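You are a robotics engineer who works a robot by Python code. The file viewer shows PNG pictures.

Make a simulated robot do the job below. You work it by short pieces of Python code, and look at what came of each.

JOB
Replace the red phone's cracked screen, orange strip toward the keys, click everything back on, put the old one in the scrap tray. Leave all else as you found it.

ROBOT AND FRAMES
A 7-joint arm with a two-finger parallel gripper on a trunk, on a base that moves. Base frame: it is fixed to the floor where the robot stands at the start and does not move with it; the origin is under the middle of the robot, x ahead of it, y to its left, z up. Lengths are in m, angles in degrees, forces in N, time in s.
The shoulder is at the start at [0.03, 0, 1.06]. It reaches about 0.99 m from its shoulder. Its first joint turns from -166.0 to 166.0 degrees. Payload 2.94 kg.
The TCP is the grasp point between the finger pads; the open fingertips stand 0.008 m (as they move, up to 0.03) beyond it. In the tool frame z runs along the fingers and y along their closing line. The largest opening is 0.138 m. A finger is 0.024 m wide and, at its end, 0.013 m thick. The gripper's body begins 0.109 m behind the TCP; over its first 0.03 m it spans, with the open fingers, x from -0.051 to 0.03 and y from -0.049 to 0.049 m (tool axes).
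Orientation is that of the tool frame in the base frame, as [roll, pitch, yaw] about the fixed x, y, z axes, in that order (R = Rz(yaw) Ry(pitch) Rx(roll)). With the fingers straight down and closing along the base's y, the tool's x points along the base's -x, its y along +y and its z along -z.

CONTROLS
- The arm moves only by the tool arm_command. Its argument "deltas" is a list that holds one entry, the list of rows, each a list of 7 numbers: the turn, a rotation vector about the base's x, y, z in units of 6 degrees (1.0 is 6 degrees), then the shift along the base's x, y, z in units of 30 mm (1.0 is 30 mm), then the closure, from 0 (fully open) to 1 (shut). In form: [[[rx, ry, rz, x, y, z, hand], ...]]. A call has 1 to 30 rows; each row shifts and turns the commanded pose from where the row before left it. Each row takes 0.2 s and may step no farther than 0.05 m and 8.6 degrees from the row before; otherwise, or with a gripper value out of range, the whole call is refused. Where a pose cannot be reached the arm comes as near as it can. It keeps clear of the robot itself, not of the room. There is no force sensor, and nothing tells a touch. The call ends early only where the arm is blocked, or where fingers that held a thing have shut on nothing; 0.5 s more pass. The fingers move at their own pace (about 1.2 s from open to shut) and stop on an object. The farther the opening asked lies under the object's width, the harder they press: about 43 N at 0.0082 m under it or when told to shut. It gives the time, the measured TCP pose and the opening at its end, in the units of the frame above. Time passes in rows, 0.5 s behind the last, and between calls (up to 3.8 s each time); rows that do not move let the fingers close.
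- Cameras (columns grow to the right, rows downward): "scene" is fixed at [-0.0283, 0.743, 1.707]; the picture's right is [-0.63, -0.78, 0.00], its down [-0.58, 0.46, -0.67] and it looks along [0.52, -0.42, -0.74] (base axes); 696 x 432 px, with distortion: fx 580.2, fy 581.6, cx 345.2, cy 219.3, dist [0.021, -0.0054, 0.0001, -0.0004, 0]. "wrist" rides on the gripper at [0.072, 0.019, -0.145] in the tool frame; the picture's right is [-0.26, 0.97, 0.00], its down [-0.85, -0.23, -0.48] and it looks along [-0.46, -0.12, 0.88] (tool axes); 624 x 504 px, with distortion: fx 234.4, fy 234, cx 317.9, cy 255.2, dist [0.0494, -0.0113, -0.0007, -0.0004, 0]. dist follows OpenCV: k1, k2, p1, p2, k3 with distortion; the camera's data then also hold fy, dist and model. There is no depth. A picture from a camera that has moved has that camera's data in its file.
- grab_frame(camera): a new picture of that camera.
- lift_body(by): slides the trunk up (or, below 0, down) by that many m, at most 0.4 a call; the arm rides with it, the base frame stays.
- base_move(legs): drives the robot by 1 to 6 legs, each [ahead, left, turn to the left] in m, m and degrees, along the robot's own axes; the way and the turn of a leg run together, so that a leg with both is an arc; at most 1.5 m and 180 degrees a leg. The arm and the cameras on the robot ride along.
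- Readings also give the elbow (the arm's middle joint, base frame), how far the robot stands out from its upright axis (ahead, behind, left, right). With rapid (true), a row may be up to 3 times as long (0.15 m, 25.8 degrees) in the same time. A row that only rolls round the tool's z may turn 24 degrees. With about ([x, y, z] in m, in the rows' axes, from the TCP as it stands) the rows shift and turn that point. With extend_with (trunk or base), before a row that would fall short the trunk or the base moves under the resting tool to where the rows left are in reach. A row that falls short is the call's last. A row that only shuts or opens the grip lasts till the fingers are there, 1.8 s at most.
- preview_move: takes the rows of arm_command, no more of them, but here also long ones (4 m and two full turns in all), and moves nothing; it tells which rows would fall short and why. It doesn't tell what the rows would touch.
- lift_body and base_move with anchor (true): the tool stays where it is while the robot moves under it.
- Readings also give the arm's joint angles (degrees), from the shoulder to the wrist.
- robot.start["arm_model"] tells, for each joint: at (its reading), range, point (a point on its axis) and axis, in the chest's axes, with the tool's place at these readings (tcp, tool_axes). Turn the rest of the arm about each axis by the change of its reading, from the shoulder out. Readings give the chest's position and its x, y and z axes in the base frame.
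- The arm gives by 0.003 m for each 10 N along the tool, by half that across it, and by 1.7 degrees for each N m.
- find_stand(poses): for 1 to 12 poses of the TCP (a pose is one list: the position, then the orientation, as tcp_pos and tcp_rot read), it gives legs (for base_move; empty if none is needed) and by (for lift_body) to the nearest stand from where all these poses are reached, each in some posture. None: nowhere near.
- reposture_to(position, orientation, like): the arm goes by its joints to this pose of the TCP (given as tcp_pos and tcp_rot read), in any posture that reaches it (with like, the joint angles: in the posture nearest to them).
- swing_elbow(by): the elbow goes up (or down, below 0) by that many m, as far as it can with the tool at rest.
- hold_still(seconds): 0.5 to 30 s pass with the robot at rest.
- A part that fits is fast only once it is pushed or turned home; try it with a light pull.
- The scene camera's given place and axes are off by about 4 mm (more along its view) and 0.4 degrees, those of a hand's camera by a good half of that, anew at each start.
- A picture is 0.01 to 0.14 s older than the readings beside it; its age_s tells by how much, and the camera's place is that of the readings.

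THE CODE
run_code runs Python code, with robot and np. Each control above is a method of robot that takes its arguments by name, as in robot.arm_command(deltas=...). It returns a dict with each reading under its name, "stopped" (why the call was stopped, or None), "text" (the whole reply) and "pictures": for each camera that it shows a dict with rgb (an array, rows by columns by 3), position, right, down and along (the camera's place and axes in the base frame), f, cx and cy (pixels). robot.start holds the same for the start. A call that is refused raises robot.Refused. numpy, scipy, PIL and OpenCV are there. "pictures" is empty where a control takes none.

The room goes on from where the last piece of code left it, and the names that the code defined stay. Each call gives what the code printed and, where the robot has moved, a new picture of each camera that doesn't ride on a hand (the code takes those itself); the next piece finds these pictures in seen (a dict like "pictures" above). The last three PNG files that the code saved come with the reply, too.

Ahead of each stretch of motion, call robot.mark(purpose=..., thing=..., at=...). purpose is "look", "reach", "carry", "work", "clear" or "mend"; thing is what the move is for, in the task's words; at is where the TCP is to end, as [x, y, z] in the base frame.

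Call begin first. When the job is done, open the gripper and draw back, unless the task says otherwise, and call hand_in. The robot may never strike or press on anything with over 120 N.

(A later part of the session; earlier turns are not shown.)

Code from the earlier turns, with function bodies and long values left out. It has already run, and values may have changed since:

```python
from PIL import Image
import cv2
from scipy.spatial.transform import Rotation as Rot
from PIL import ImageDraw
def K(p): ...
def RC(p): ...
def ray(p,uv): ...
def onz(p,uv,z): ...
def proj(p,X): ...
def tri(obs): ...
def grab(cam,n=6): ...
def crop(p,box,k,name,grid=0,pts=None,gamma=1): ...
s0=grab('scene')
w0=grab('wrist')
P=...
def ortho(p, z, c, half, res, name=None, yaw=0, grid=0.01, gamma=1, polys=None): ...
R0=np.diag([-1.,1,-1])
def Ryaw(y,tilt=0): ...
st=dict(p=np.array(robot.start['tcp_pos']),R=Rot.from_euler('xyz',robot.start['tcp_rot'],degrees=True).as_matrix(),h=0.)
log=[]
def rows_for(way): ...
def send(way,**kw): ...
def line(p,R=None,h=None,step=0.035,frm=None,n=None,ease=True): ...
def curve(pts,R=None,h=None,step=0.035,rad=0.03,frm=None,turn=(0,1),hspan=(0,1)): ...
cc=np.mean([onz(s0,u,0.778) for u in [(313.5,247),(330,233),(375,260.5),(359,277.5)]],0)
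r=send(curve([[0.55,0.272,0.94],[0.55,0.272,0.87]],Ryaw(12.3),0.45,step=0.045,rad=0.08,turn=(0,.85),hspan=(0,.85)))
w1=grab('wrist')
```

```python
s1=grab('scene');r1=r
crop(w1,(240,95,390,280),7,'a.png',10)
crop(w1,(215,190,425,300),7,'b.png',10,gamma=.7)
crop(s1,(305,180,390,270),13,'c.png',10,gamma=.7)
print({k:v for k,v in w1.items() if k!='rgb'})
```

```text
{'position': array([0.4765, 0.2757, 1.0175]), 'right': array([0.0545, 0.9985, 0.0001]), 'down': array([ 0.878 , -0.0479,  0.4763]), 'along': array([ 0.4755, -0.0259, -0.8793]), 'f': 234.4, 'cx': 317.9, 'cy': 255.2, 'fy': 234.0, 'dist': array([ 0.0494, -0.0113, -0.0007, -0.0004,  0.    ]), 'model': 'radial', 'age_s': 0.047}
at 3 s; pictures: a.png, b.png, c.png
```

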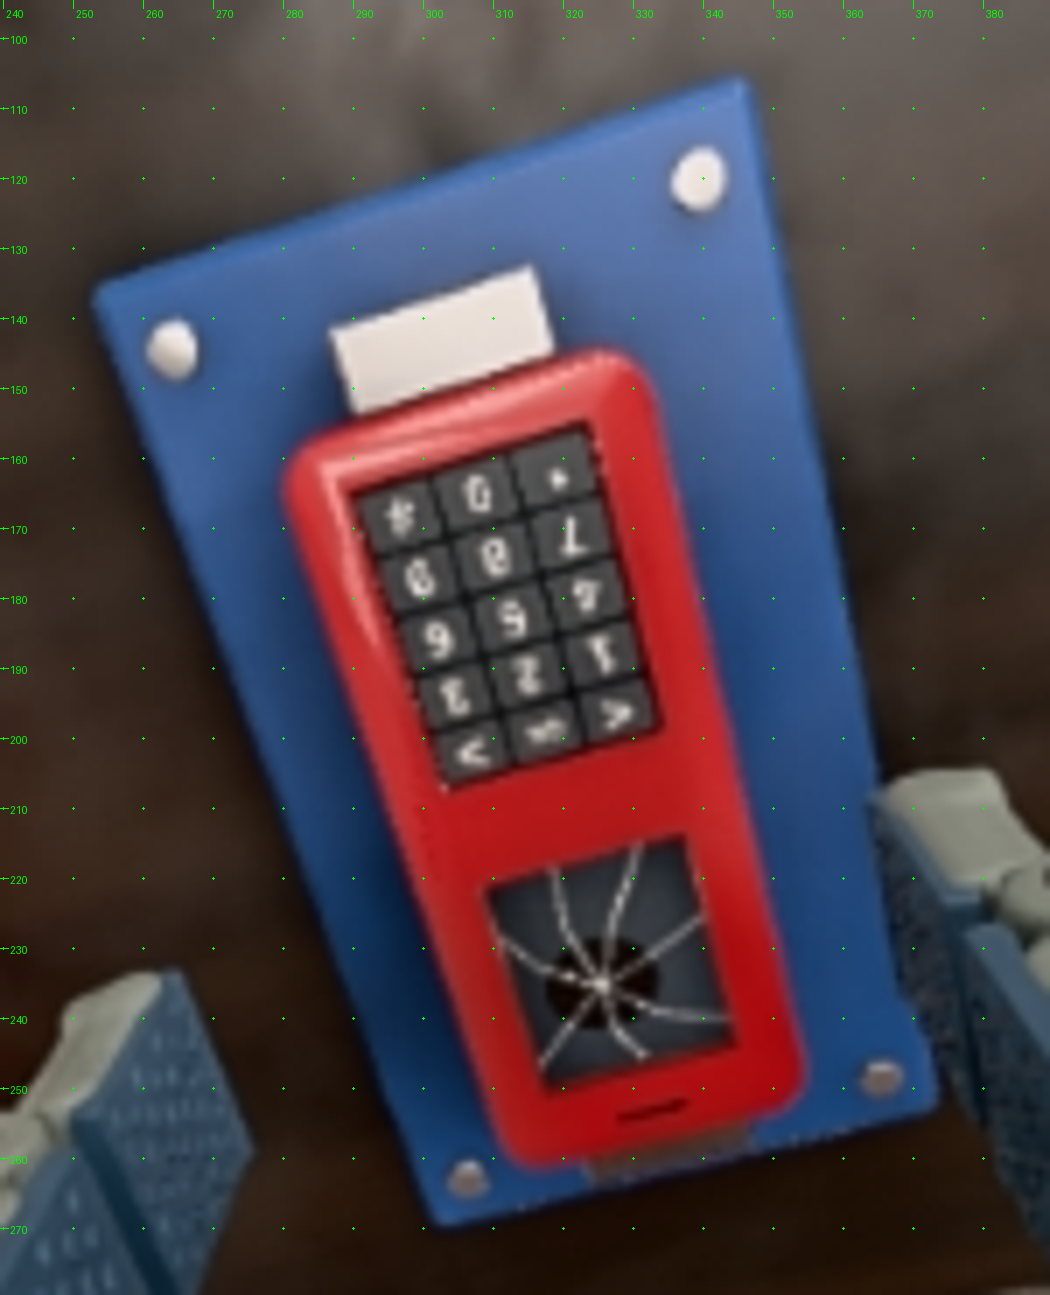

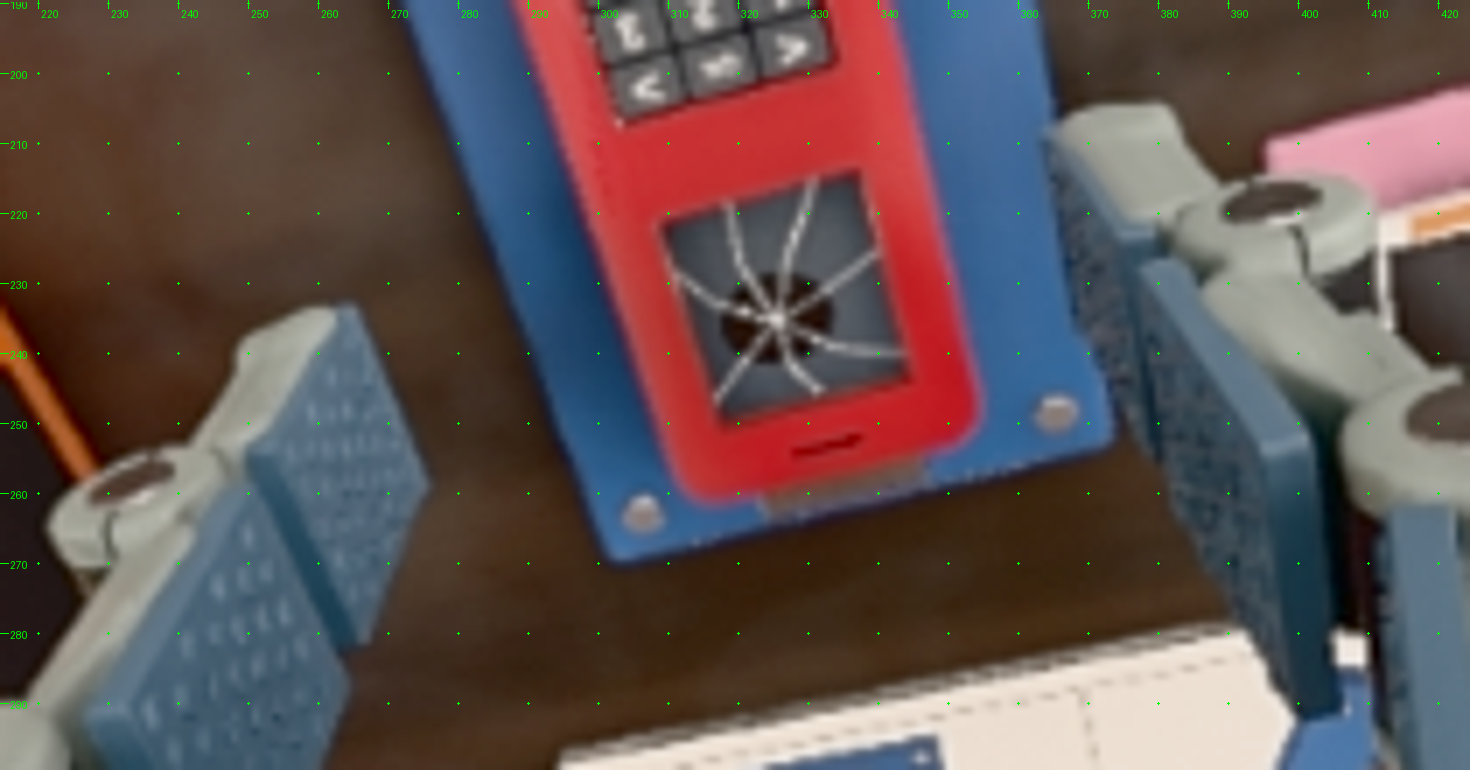

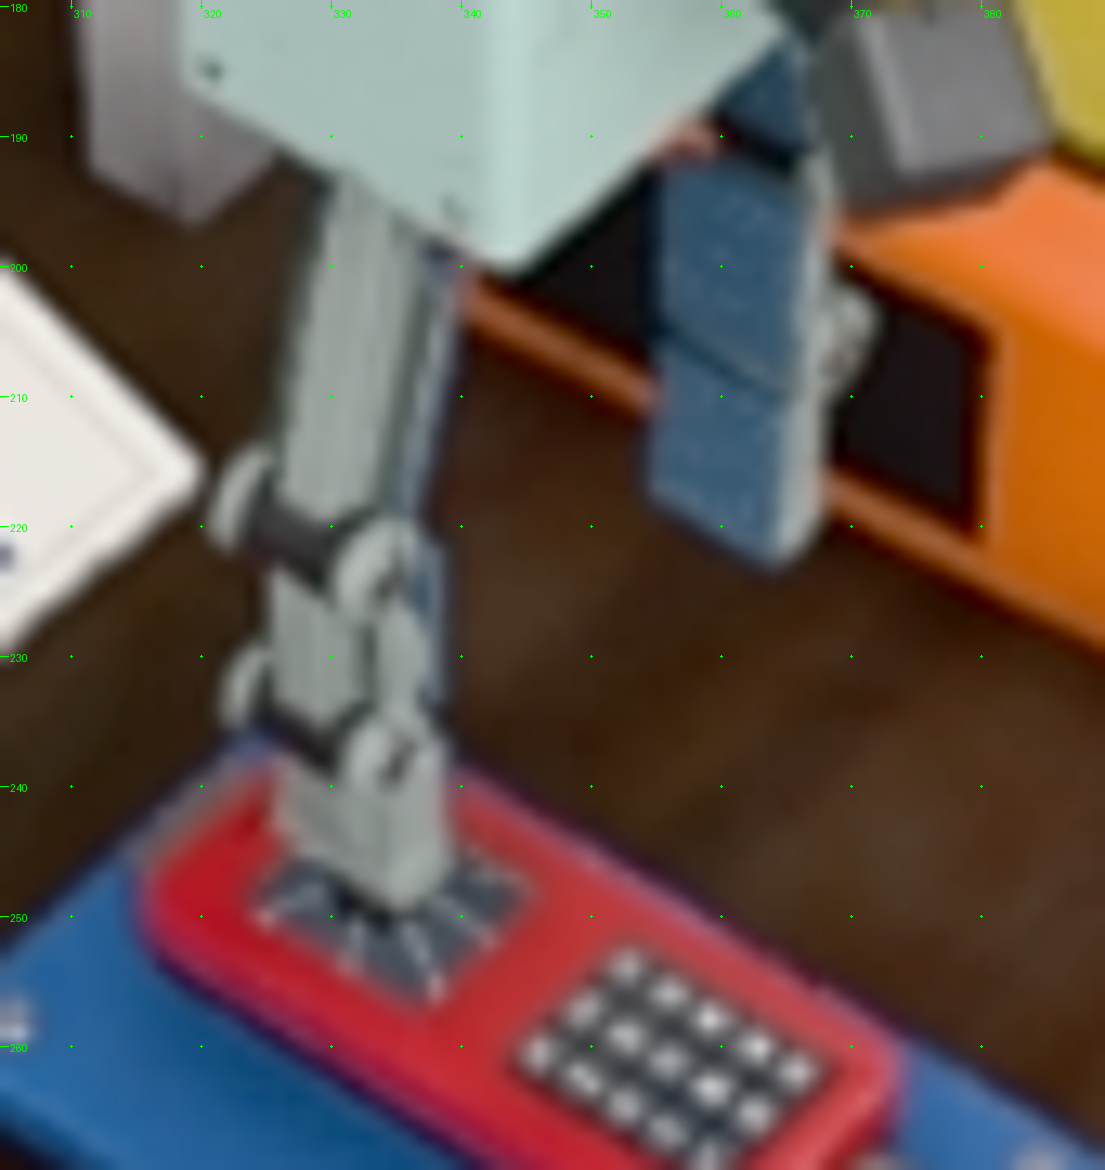

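```python
crop(w0,(180,240,250,320),9,'a.png',10,gamma=.7)
crop(w0,(400,190,470,270),9,'b.png',10,gamma=.7)
A=Image.new('RGB',(1260,720));A.paste(Image.open('a.png'),(0,0));A.paste(Image.open('b.png'),(630,0));A.save('a.png')
import os;os.remove('b.png')
def toolpose(r): return np.array(r['tcp_pos']),Rot.from_euler('xyz',r['tcp_rot'],degrees=True).as_matrix()
for w_,r_ in ((w0,robot.start),(w1,r1)):
    p_,R_=toolpose(r_);print(R_.T@(w_['position']-p_));print(R_.T@RC(w_))
```

```text
[ 0.0712  0.0186 -0.145 ]
[[-0.2629 -0.8481 -0.46  ]
 [ 0.9648 -0.2315 -0.1247]
 [-0.0007 -0.4766  0.8791]]
[ 0.0712  0.0186 -0.1462]
[[-0.2626 -0.8484 -0.4596]
 [ 0.9649 -0.2301 -0.1265]
 [ 0.0016 -0.4767  0.8791]]
at 3 s; pictures: a.png
```

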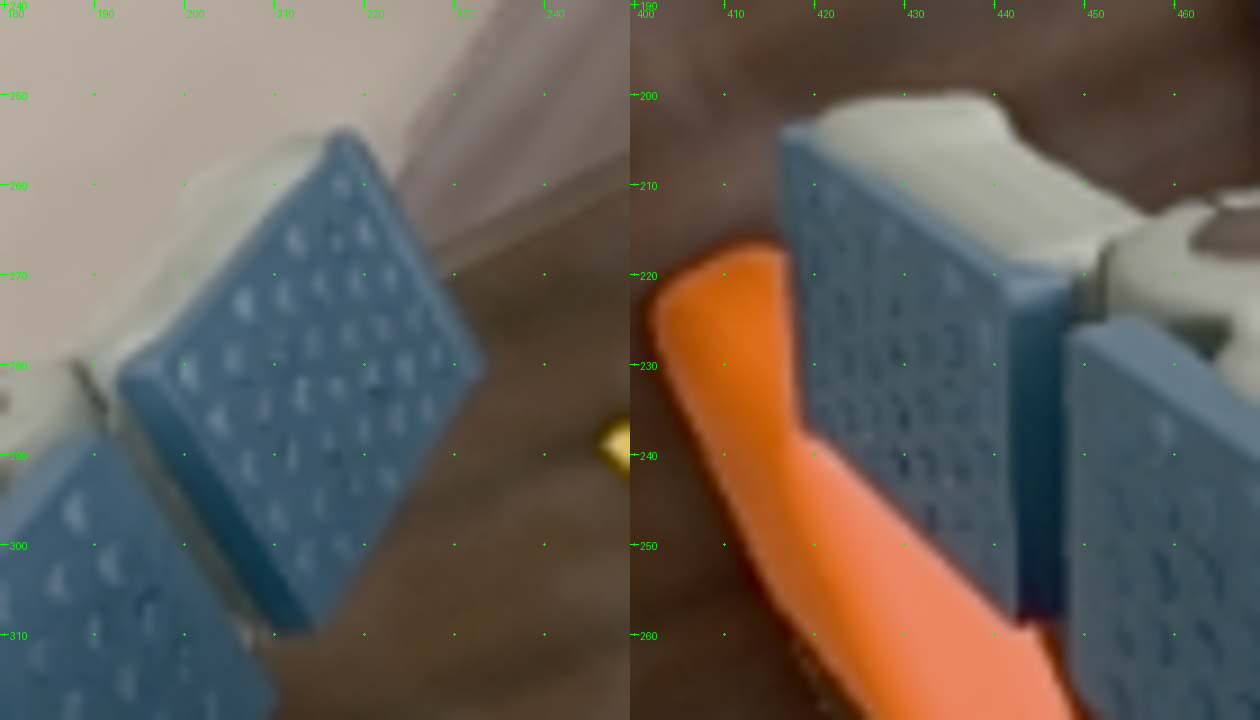

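```python
from scipy.optimize import least_squares
CT=np.array([0.0715,0.0187,-0.145]);CR=np.array([[-0.2627,-0.8483,-0.4598],[0.9649,-0.2310,-0.1252],[0,-0.4766,0.8791]]);u_,_,v_=np.linalg.svd(CR);CR=u_@v_
def tool_of(w):
    R=RC(w)@CR.T;return w['position']-R@CT,R
def adj(p,d):
    R=RC(p);q=dict(p);q['position']=p['position']+R@d[:3];M=R@Rot.from_rotvec(d[3:]).as_matrix();q['right'],q['down'],q['along']=M.T;return q
pics={'s':s0,'w0':w0,'w1':w1}
obs={k:{'s':a,'w0':b} for k,(a,b) in P.items()}
for k,v in {'screwNL':(339.3,120),'screwNR':(264.2,144.4),'crack':(325.4,235.1),'keyNL':(319.3,162.8),'keyNR':(296.7,168.2),'keyFR':(307,202),'keyFL':(327.7,196.3),'clampNL':(315.4,132.3),'clampNR':(286.5,141.7),'pinkNR':(395.2,210),'pinkNL':(446.5,196.7)}.items(): obs[k]['w1']=v
obs['screwFL']={'s':(305.2,258.3),'w1':(365.4,248.5)}
obs['winNR']={'w0':(515.7,224.2),'w1':(308.6,221.2),'s':(345.7,248)}
obs['winNL']={'w0':(538,215),'w1':(337.4,213.5),'s':(337,257.6)}
obs['kwNR']={'w0':(511,192),'w1':(289.6,164.7)}
obs['kwNL']={'w0':(535.8,182),'w1':(323.7,154.4)}
obs['kwFR']={'w0':(514.2,216),'w1':(303,207.7)}
obs['kwFL']={'w0':(537.7,206.5),'w1':(334.3,198.7)}
# tips: (picture, tool picture, opening, sx, sy, uv)
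tips=[('w0','w0',.1381,1,-1,(219,253.5)),('w0','w0',.1381,-1,-1,(233.8,280.3)),('w0','w0',.1381,1,1,(415.8,203.6)),('w0','w0',.1381,-1,1,(418.5,236.8)),
('w1','w1',.0764,1,-1,(265,232.8)),('w1','w1',.0764,-1,-1,(276,259)),('w1','w1',.0764,1,1,(363.5,208.3)),('w1','w1',.0764,-1,1,(368,237.5)),
('s','w1',.0764,-1,-1,(354.3,217.8)),('s','w1',.0764,1,-1,(363.7,223.7))]
def BA(verbose=True):
    ws=[k for k in pics if k!='s'];names=list(obs);ops=sorted({t[2] for t in tips})
    X0=np.array([tri([(pics[c],u) for c,u in obs[k].items()])[0] for k in names])
    def un(x):
        i=12;e=x[i:i+6*len(ws)].reshape(-1,6);i+=6*len(ws);tz=dict(zip(ops,x[i:i+len(ops)]));i+=len(ops);hw,dy=x[i:i+2];X=x[i+2:].reshape(-1,3)
        raw={k:adj(pics[k],e[j]) for j,k in enumerate(ws)}
        C={k:adj(raw[k],x[6:12]) for k in ws};C['s']=adj(s0,x[:6]);return e,tz,hw,dy,X,raw,C
    def f(x):
        e,tz,hw,dy,X,raw,C=un(x);res=[]
        for c in C:
            idx=[i for i,k in enumerate(names) if c in obs[k]]
            if idx: res.append(((proj(C[c],X[idx])-np.array([obs[names[i]][c] for i in idx]))/0.35).ravel())
        for c,t,o,sx,sy,uv in tips:
            p,R=tool_of(raw[t]);res.append((proj(C[c],p+R@[sx*hw,sy*(o/2+dy),tz[o]])[0]-uv)/0.5)
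        res+=[x[:3]/0.004,x[3:6]/0.006,x[6:9]/0.002,x[9:12]/0.004,(e[:,:3]/0.0006).ravel(),(e[:,3:]/0.0015).ravel(),[(tz[.1381]-0.008)/0.0007,(hw-.012)/.001,dy/.0007]]
        return np.concatenate(res)
    x0=np.r_[np.zeros(12+6*len(ws)),[0.02]*len(ops),.012,0,X0.ravel()]
    sol=least_squares(f,x0,loss='soft_l1',x_scale=0.001);e,tz,hw,dy,X,raw,C=un(sol.x)
    print('cost',sol.cost,len(sol.fun),'scene',sol.x[:6],'wrist',sol.x[6:12],'tz',tz,hw,dy);print(e)
    if verbose:
        for k,x in zip(names,X):print(k,x)
    return sol.x[:6],sol.x[6:12],dict(zip(names,X)),C
dS,dW,PT,C=BA()
ortho(C['w1'],PT['kwNR'][2],(0.555,0.274),(0.1,0.06),0.00016,'a.png',yaw=12.3)
```

```text
cost 15.503589335309844 165 scene [-0.0001  0.      0.0033 -0.0035 -0.     -0.0007] wrist [ 0.0012 -0.0009  0.0026 -0.0003  0.001  -0.0013] tz {0.0764: np.float64(0.02648485393966004), 0.1381: np.float64(0.00769676795648551)} 0.01211649480436144 0.0003232320899669171
[[-0.0001 -0.0001 -0.     -0.0004 -0.0007  0.0004]
 [ 0.0001  0.0001  0.      0.0002  0.0008 -0.0005]]
screwNL [0.4726 0.2988 0.7436]
screwNR [0.4902 0.2208 0.7435]
crack [0.5836 0.2801 0.7709]
pinkNL [0.558  0.4256 0.7347]
pinkNR [0.5705 0.3671 0.7342]
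pinkFR [0.6397 0.3823 0.7349]
scrNL [0.5724 0.4162 0.7498]
scrNR [0.5804 0.3817 0.7483]
scrFR [0.6244 0.3909 0.7501]
scrFL [0.617  0.4264 0.7499]
keyNL [0.5066 0.277  0.7758]
keyNR [0.5104 0.2551 0.7758]
keyFR [0.5437 0.2624 0.7755]
keyFL [0.5388 0.284  0.7757]
clampNL [0.4817 0.2747 0.7625]
clampNR [0.4882 0.2463 0.7618]
screwFL [0.6171 0.3314 0.7436]
winNR [0.5653 0.2626 0.7738]
winNL [0.5578 0.2936 0.7743]
kwNR [0.507  0.2486 0.7748]
kwNL [0.4999 0.2814 0.7747]
kwFR [0.5494 0.2579 0.7749]
kwFL [0.5421 0.2907 0.7743]
at 3 s; pictures: a.png
```

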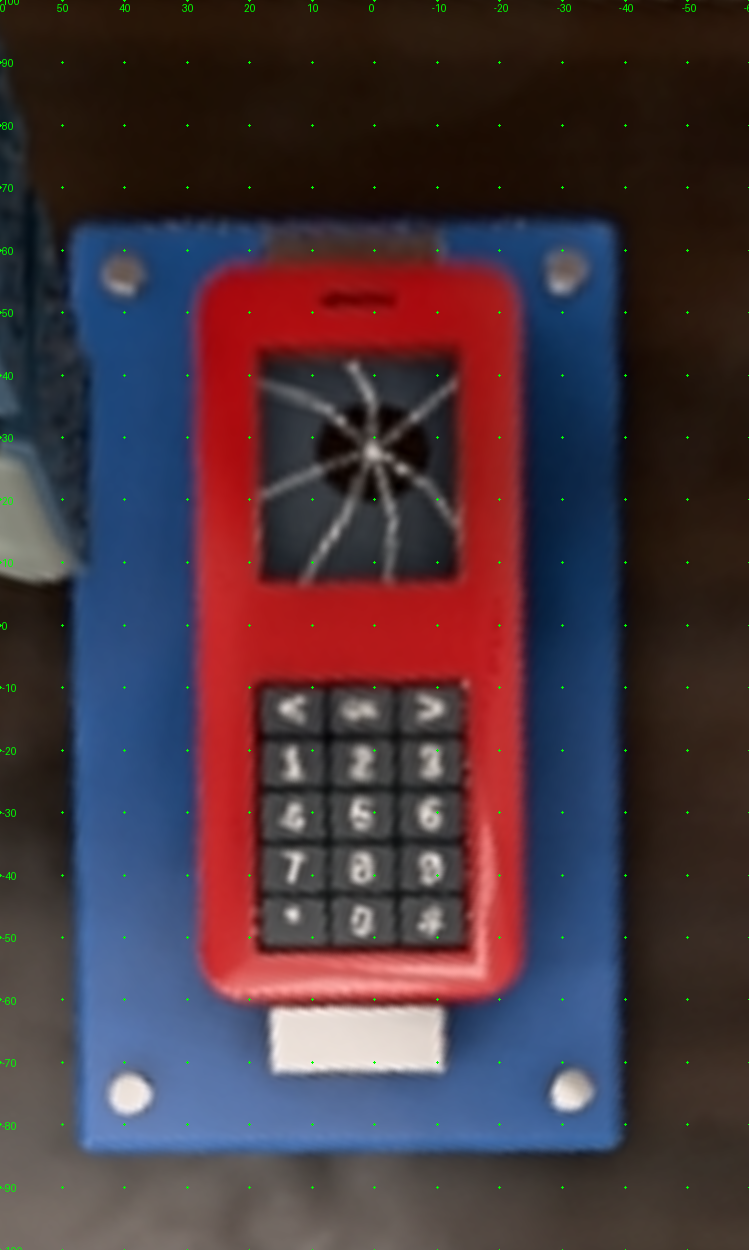

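```python
YAW=12.5
def ax(y=None):
    y=np.radians(YAW if y is None else y);return np.array([np.cos(y),np.sin(y),0]),np.array([-np.sin(y),np.cos(y),0])
ex,ey=ax();ez=np.array([0,0,1.])
PC=np.array([0.555,0.274,0])+ey*0.0022-ex*0.0005;print(PC)
def L(a,b,z): return PC+ex*a+ey*b+ez*z
def loc(X): d=np.array(X)-PC;return np.array([d@ex,d@ey,X[2]])
def plane(p,o,du,dv,nu,nv,res,gamma=1,grid=0.005):
    U,V=np.meshgrid((np.arange(nu)+.5)*res,(np.arange(nv)+.5)*res)
    X=o+U.reshape(-1,1)*du+V.reshape(-1,1)*dv
    uv=proj(p,X).astype(np.float32)
    im=cv2.remap(p['rgb'],uv[:,0].reshape(nv,nu),uv[:,1].reshape(nv,nu),cv2.INTER_CUBIC)
    I=Image.fromarray((255*(im/255.)**gamma).astype(np.uint8));d=ImageDraw.Draw(I)
    for j in range(int(nv*res/grid)+1):
        d.text((2,j*grid/res-5),'%.3f'%(o+dv*j*grid)[2],fill=(0,255,0))
        for i in range(int(nu*res/grid)+1):
            x,y=i*grid/res,j*grid/res;d.ellipse([x-1,y-1,x+1,y+1],fill=(0,255,0))
    return I
def stack(ims,name,horiz=False):
    if horiz:
        A=Image.new('RGB',(sum(i.width for i in ims),max(i.height for i in ims)));x=0
        for i in ims:A.paste(i,(x,0));x+=i.width
    else:
        A=Image.new('RGB',(max(i.width for i in ims),sum(i.height for i in ims)));y=0
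        for i in ims:A.paste(i,(0,y));y+=i.height
    A.save(name)
stack([plane(C['s'],L(.08,.026,.785),-ex,-ez,1280,400,.000125,.7),plane(C['w0'],L(.08,-.026,.785),-ex,-ez,1280,400,.000125,.7),plane(C['s'],L(-.0595,.08,.785),-ey,-ez,1280,400,.000125,.7)],'a.png')
crop(w1,(440,250,530,370),10,'b.png');Image.open('b.png').rotate(180).save('b.png')
crop(w1,(290,275,430,385),9,'c.png');Image.open('c.png').rotate(180).save('c.png')
```

```text
[0.554 0.276 0.   ]
at 3 s; pictures: a.png, b.png, c.png
```

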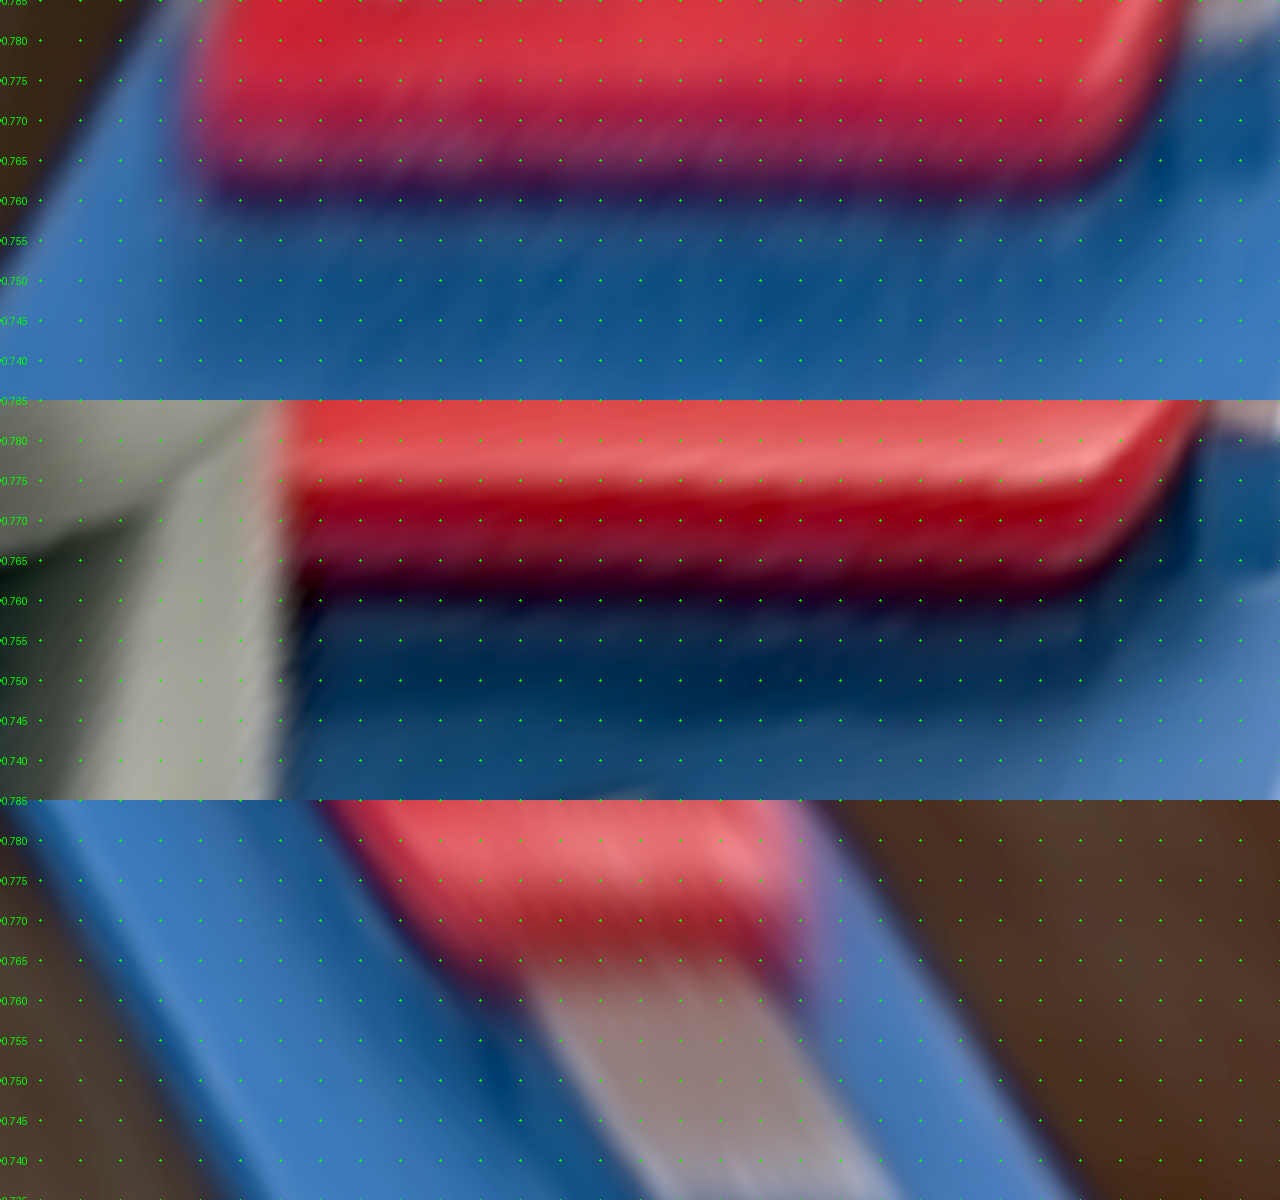

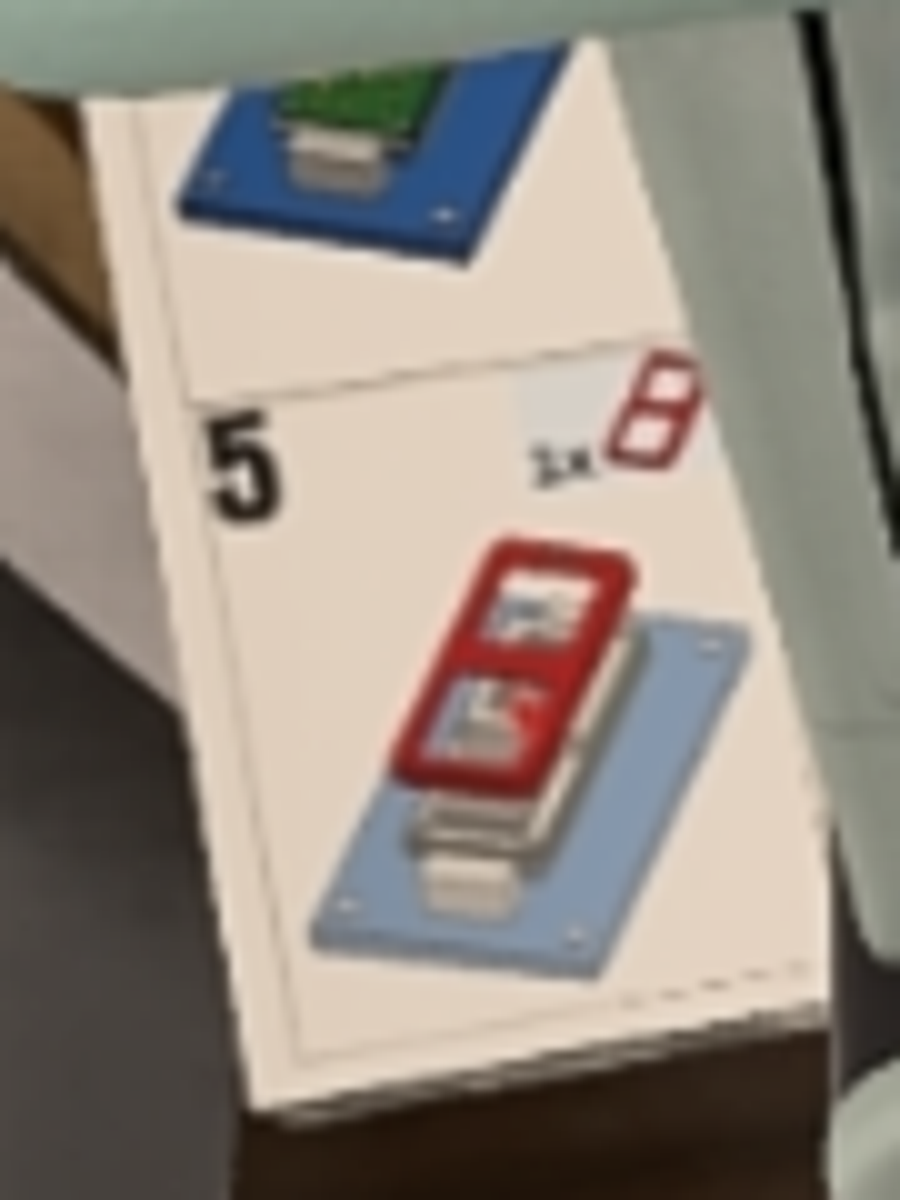

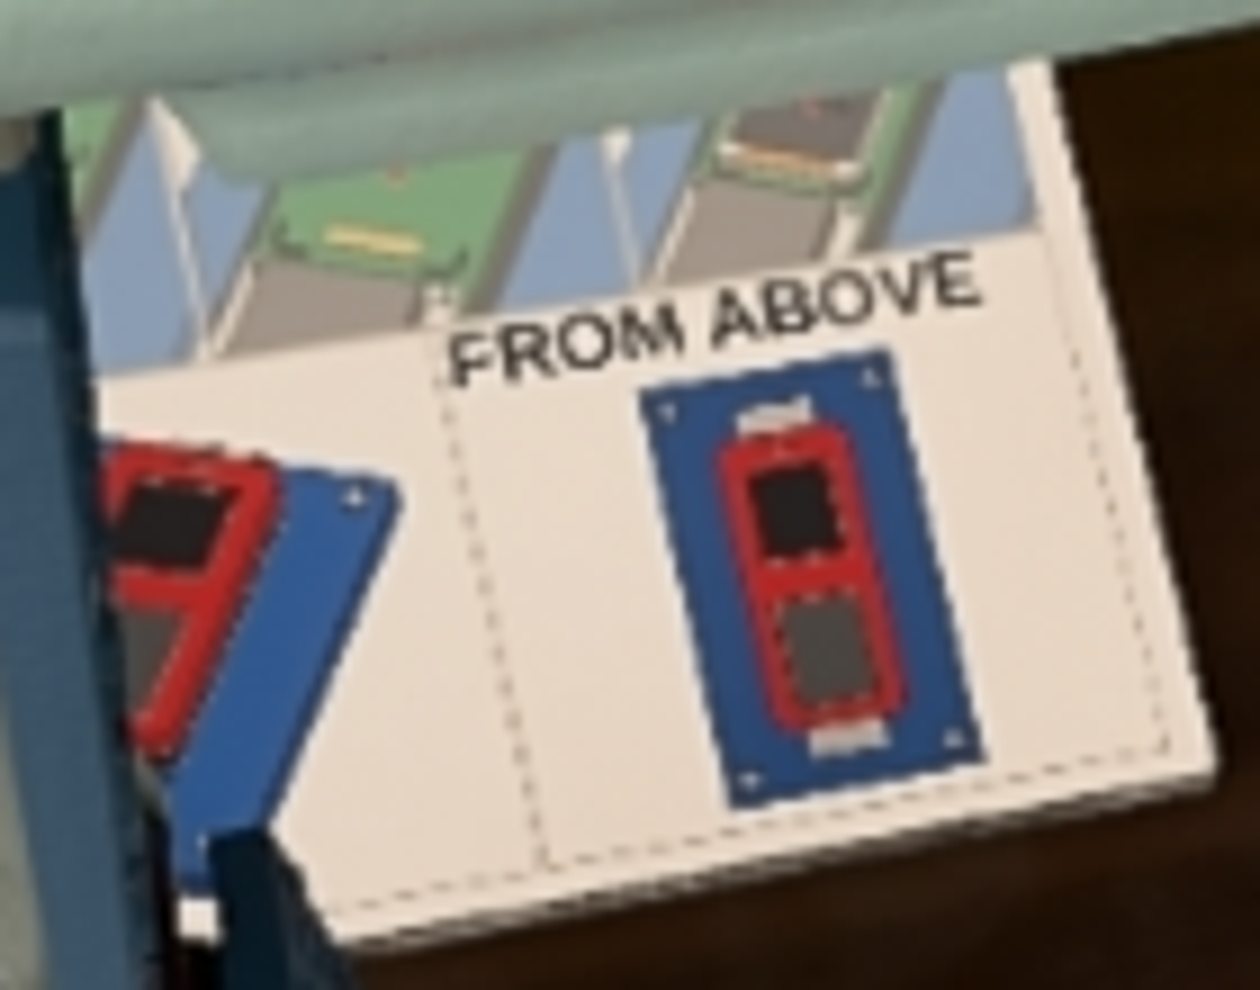

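```python
def H(o): return float(np.clip(1-o/0.1385,0,1))
def tipz(o): return 0.030-(0.077-np.sqrt(0.077**2-(o/2-0.0146)**2))
W={}
def look(name,n=6):
    w=grab('wrist',n);W[name]=dict(w=w,cmd=st['p'].copy(),r=log[-1]);p,R=tool_of(w)
    print(name,'tool by cam',p,'loc',loc(p),'rot',Rot.from_matrix(R@R0.T).as_euler('xyz',degrees=True),'minus cmd',p-st['p']);return adj(w,dW)
robot.mark(purpose='reach',thing="red phone's cover",at=list(L(0,0,0.7957)))
r=send(line(L(0,0,0.799)-[0,0.0005,0.001],Ryaw(YAW),H(0.064),step=0.025))
w2=look('w2')
crop(w2,(225,90,425,330),5.5,'a.png',10)
ortho(w2,0.7745,PC,(0.08,0.06),0.00014,'b.png',yaw=YAW)
```

```text
n 4 t 4.4 cmd [0.554  0.2755 0.798 ] meas [0.5557, 0.274, 0.7971] [180.0, 0.0, -167.4] open 0.0637 stopped None
w2 tool by cam [0.5565 0.2752 0.7978] loc [ 0.0022 -0.0013  0.7978] rot [-0.0738  0.1744 12.6618] minus cmd [ 0.0024 -0.0003 -0.0002]
at 4 s; pictures: scene, a.png, b.png
```

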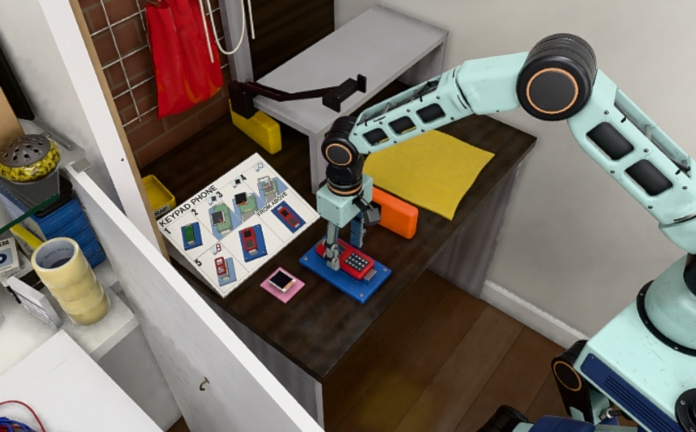

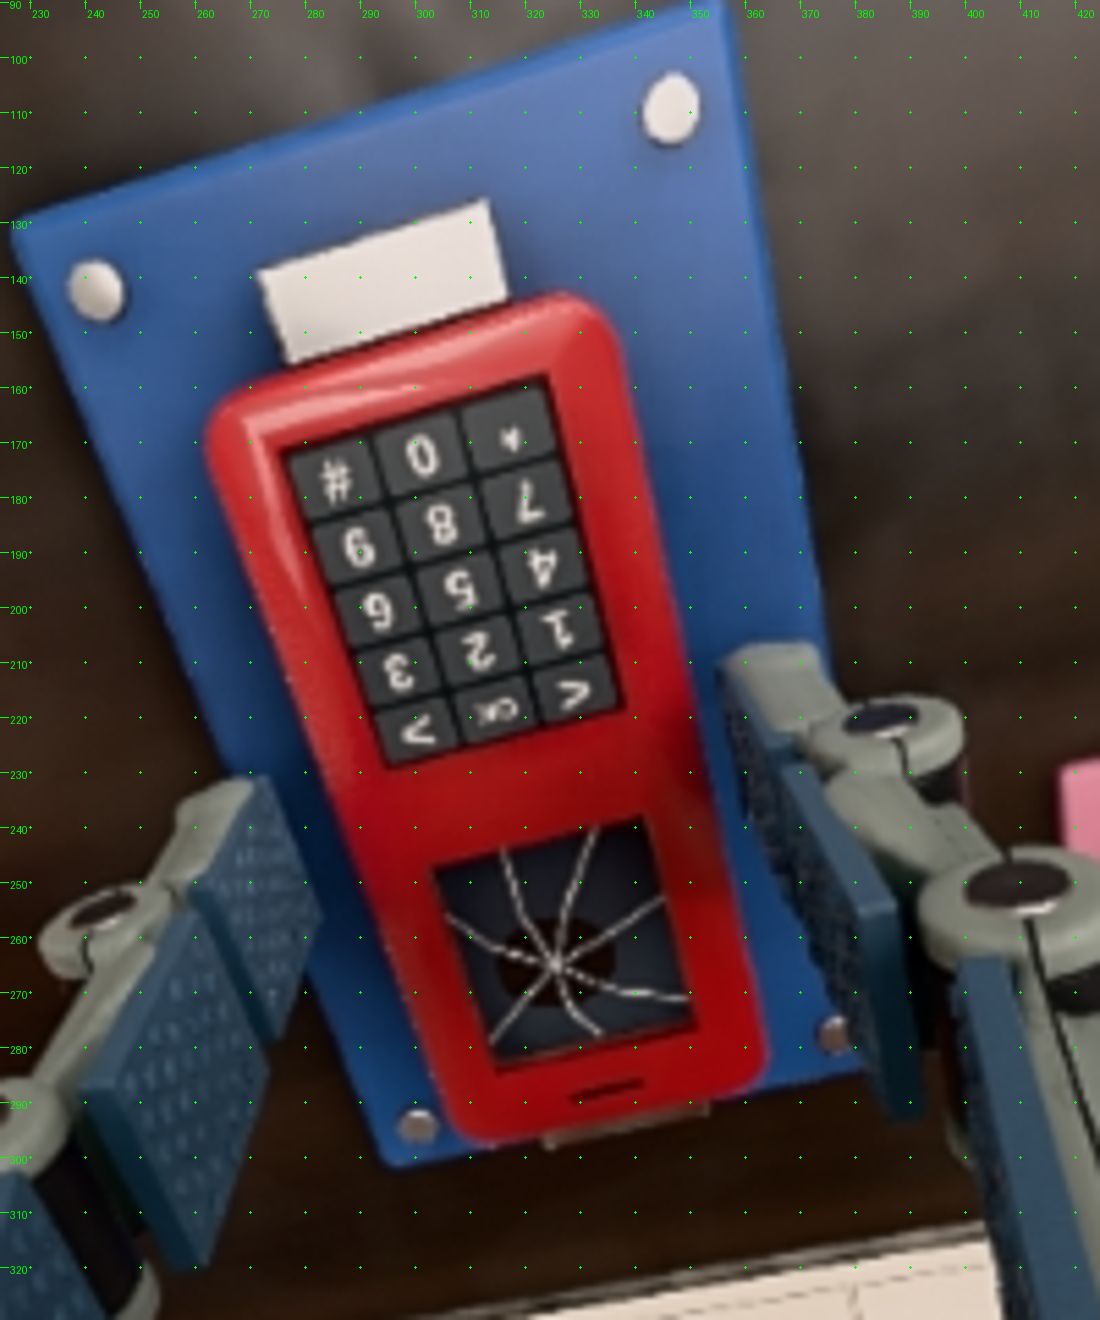

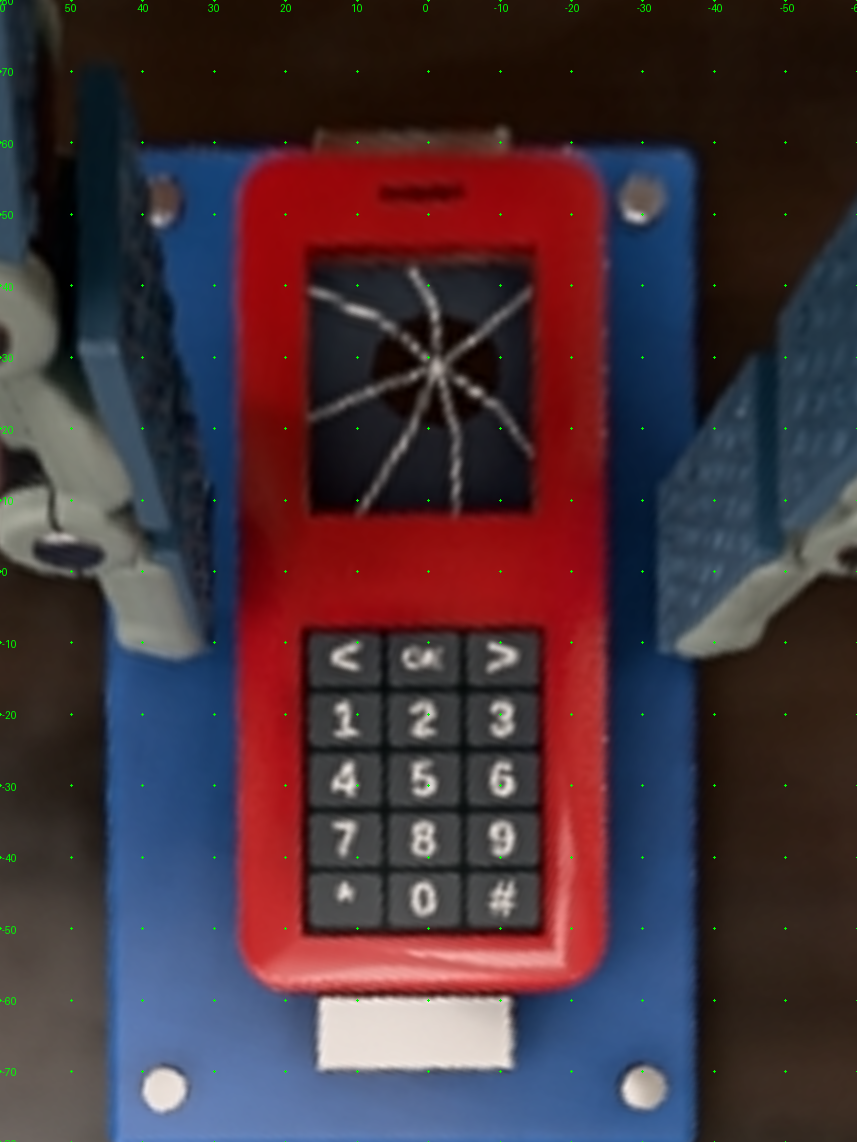

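```python
pics['w2']=W['w2']['w']
for k,v in {'screwNL':(346.5,109.2),'screwNR':(242,142.4),'crack':(325.6,265),'keyNL':(317.6,169.3),'keyNR':(285.7,177),'clampNL':(313,125.5),'clampNR':(271,139),'winNR':(302.8,247.2),'winNL':(341.8,237.5),'kwNR':(275.4,171.6),'kwNL':(324,157.3),'kwFR':(294.8,229.5),'kwFL':(338.2,218.1)}.items(): obs[k]['w2']=v
obs['screwFR']={'w1':(306.3,263),'w2':(300.5,294.3)}
tips+=[('w2','w2',.0637,1,-1,(273,230.6)),('w2','w2',.0637,-1,-1,(283.3,256)),('w2','w2',.0637,1,1,(354.5,210)),('w2','w2',.0637,-1,1,(359.5,238))]
import inspect
def BA(verbose=True):
    ws=[k for k in pics if k!='s'];names=list(obs);ops=sorted({t[2] for t in tips})
    X0=np.array([PT[k] if k in PT else tri([(pics[c],u) for c,u in obs[k].items()])[0] for k in names])
    def un(x):
        i=12;e=x[i:i+6*len(ws)].reshape(-1,6);i+=6*len(ws);tz=dict(zip(ops,x[i:i+len(ops)]));i+=len(ops);hw,dy=x[i:i+2];X=x[i+2:].reshape(-1,3)
        raw={k:adj(pics[k],e[j]) for j,k in enumerate(ws)}
        C={k:adj(raw[k],x[6:12]) for k in ws};C['s']=adj(s0,x[:6]);return e,tz,hw,dy,X,raw,C
    groups=[[i for i,k in enumerate(names) if k.startswith(g)] for g in ('screw','key','clamp',('kw','win'),'pink',('scrN','scrF'))]
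    def f(x):
        e,tz,hw,dy,X,raw,C=un(x);res=[]
        for c in C:
            idx=[i for i,k in enumerate(names) if c in obs[k]]
            if idx: res.append(((proj(C[c],X[idx])-np.array([obs[names[i]][c] for i in idx]))/0.25).ravel())
        for c,t,o,sx,sy,uv in tips:
            p,R=tool_of(raw[t]);res.append((proj(C[c],p+R@[sx*hw,sy*(o/2+dy),tz[o]])[0]-uv)/0.4)
        for g in groups: res.append((X[g,2]-X[g,2].mean())/0.0002)
        res+=[x[:3]/0.004,x[3:6]/0.006,x[6:9]/0.002,x[9:12]/0.004,(e[:,:3]/0.0008).ravel(),(e[:,3:]/0.002).ravel(),[(tz[.1381]-0.008)/0.0007,(hw-.012)/.001,dy/.0007]]
        return np.concatenate(res)
    x0=np.r_[np.zeros(12+6*len(ws)),[0.02]*len(ops),.012,0,X0.ravel()]
    sol=least_squares(f,x0,loss='soft_l1',x_scale=0.001);e,tz,hw,dy,X,raw,C=un(sol.x)
    print('cost',sol.cost,len(sol.fun),'scene',sol.x[:6],'wrist',sol.x[6:12],'tz',tz,hw,dy)
    for k in ws:
        p,R=tool_of(raw[k]);print(k,'tool loc',loc(p),Rot.from_matrix(R@R0.T).as_euler('xyz',degrees=True))
    if verbose:
        for k,x in zip(names,X):print(k,loc(x))
    return sol.x[:6],sol.x[6:12],dict(zip(names,X)),C
PT['screwFR']=L(.074,-.04,.7435)
dS,dW,PT,C=BA()
```

```text
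cost 37.40614801342004 232 scene [ 0.0002 -0.0004  0.0022 -0.0042 -0.0011 -0.0011] wrist [ 0.0013 -0.0011  0.003  -0.0009  0.001  -0.0018] tz {0.0637: np.float64(0.027719570136509677), 0.0764: np.float64(0.026437836713513043), 0.1381: np.float64(0.0077093149014983145)} 0.011981483676100831 0.00017864244297962132
w0 tool loc [-0.2057 -0.2715  1.0044] [-0.0254  0.0396 -0.0522]
w1 tool loc [-0.0039 -0.0022  0.8721] [ 0.069   0.0162 12.1842]
w2 tool loc [ 0.0018 -0.0016  0.798 ] [-0.0765  0.1874 12.6406]
screwNL [-0.0738  0.0402  0.7423]
screwNR [-0.0734 -0.0399  0.7423]
crack [ 0.0308 -0.0021  0.7698]
pinkNL [0.0371 0.1459 0.7332]
pinkNR [0.0366 0.0858 0.7332]
pinkFR [0.1079 0.0859 0.7332]
scrNL [0.0493 0.1335 0.7484]
scrNR [0.0488 0.0974 0.7482]
scrFR [0.0948 0.0977 0.7484]
scrFL [0.0951 0.134  0.7484]
keyNL [-0.0453  0.0115  0.7746]
keyNR [-0.0462 -0.0107  0.7745]
keyFR [-0.0123 -0.0108  0.7745]
keyFL [-0.0124  0.0114  0.7745]
clampNL [-0.0703  0.0148  0.7609]
clampNR [-0.07   -0.0146  0.7609]
screwFL [0.0746 0.0409 0.7423]
winNR [ 0.0085 -0.0152  0.7732]
winNL [0.0081 0.0166 0.7733]
kwNR [-0.051  -0.0164  0.7733]
kwNL [-0.0511  0.0173  0.7733]
kwFR [-0.0077 -0.0165  0.7733]
kwFL [-0.0079  0.0173  0.7732]
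screwFR [ 0.0751 -0.0394  0.7423]
at 4 s; pictures: none, as the robot has not moved
```

```python
tgt=st['p']+ex*-0.0013+ey*0.002+ez*-0.0035
PC=L(0.0005,0.0004,0);YAW=12.68;ex,ey=ax()
r=send([(tgt,st['R'],H(0.060)),(tgt,st['R'],H(0.056)),(tgt,st['R'],H(0.0455))])
w3=look('w3')
crop(w3,(225,90,425,330),5.5,'a.png',10)
ortho(w3,0.7733,PC,(0.08,0.06),0.00014,'b.png',yaw=YAW)
crop(grab('scene'),(295,210,400,310),10,'c.png')
```

```text
n 3 t 6.0 cmd [0.5523 0.2772 0.7945] meas [0.5532, 0.2762, 0.7955] [-179.9, -0.1, -167.3] open 0.052 stopped None
w3 tool by cam [0.553  0.2773 0.795 ] loc [-0.0013  0.001   0.795 ] rot [-0.0337  0.1579 12.6736] minus cmd [0.0007 0.0001 0.0005]
at 6 s; pictures: scene, a.png, b.png, c.png
```

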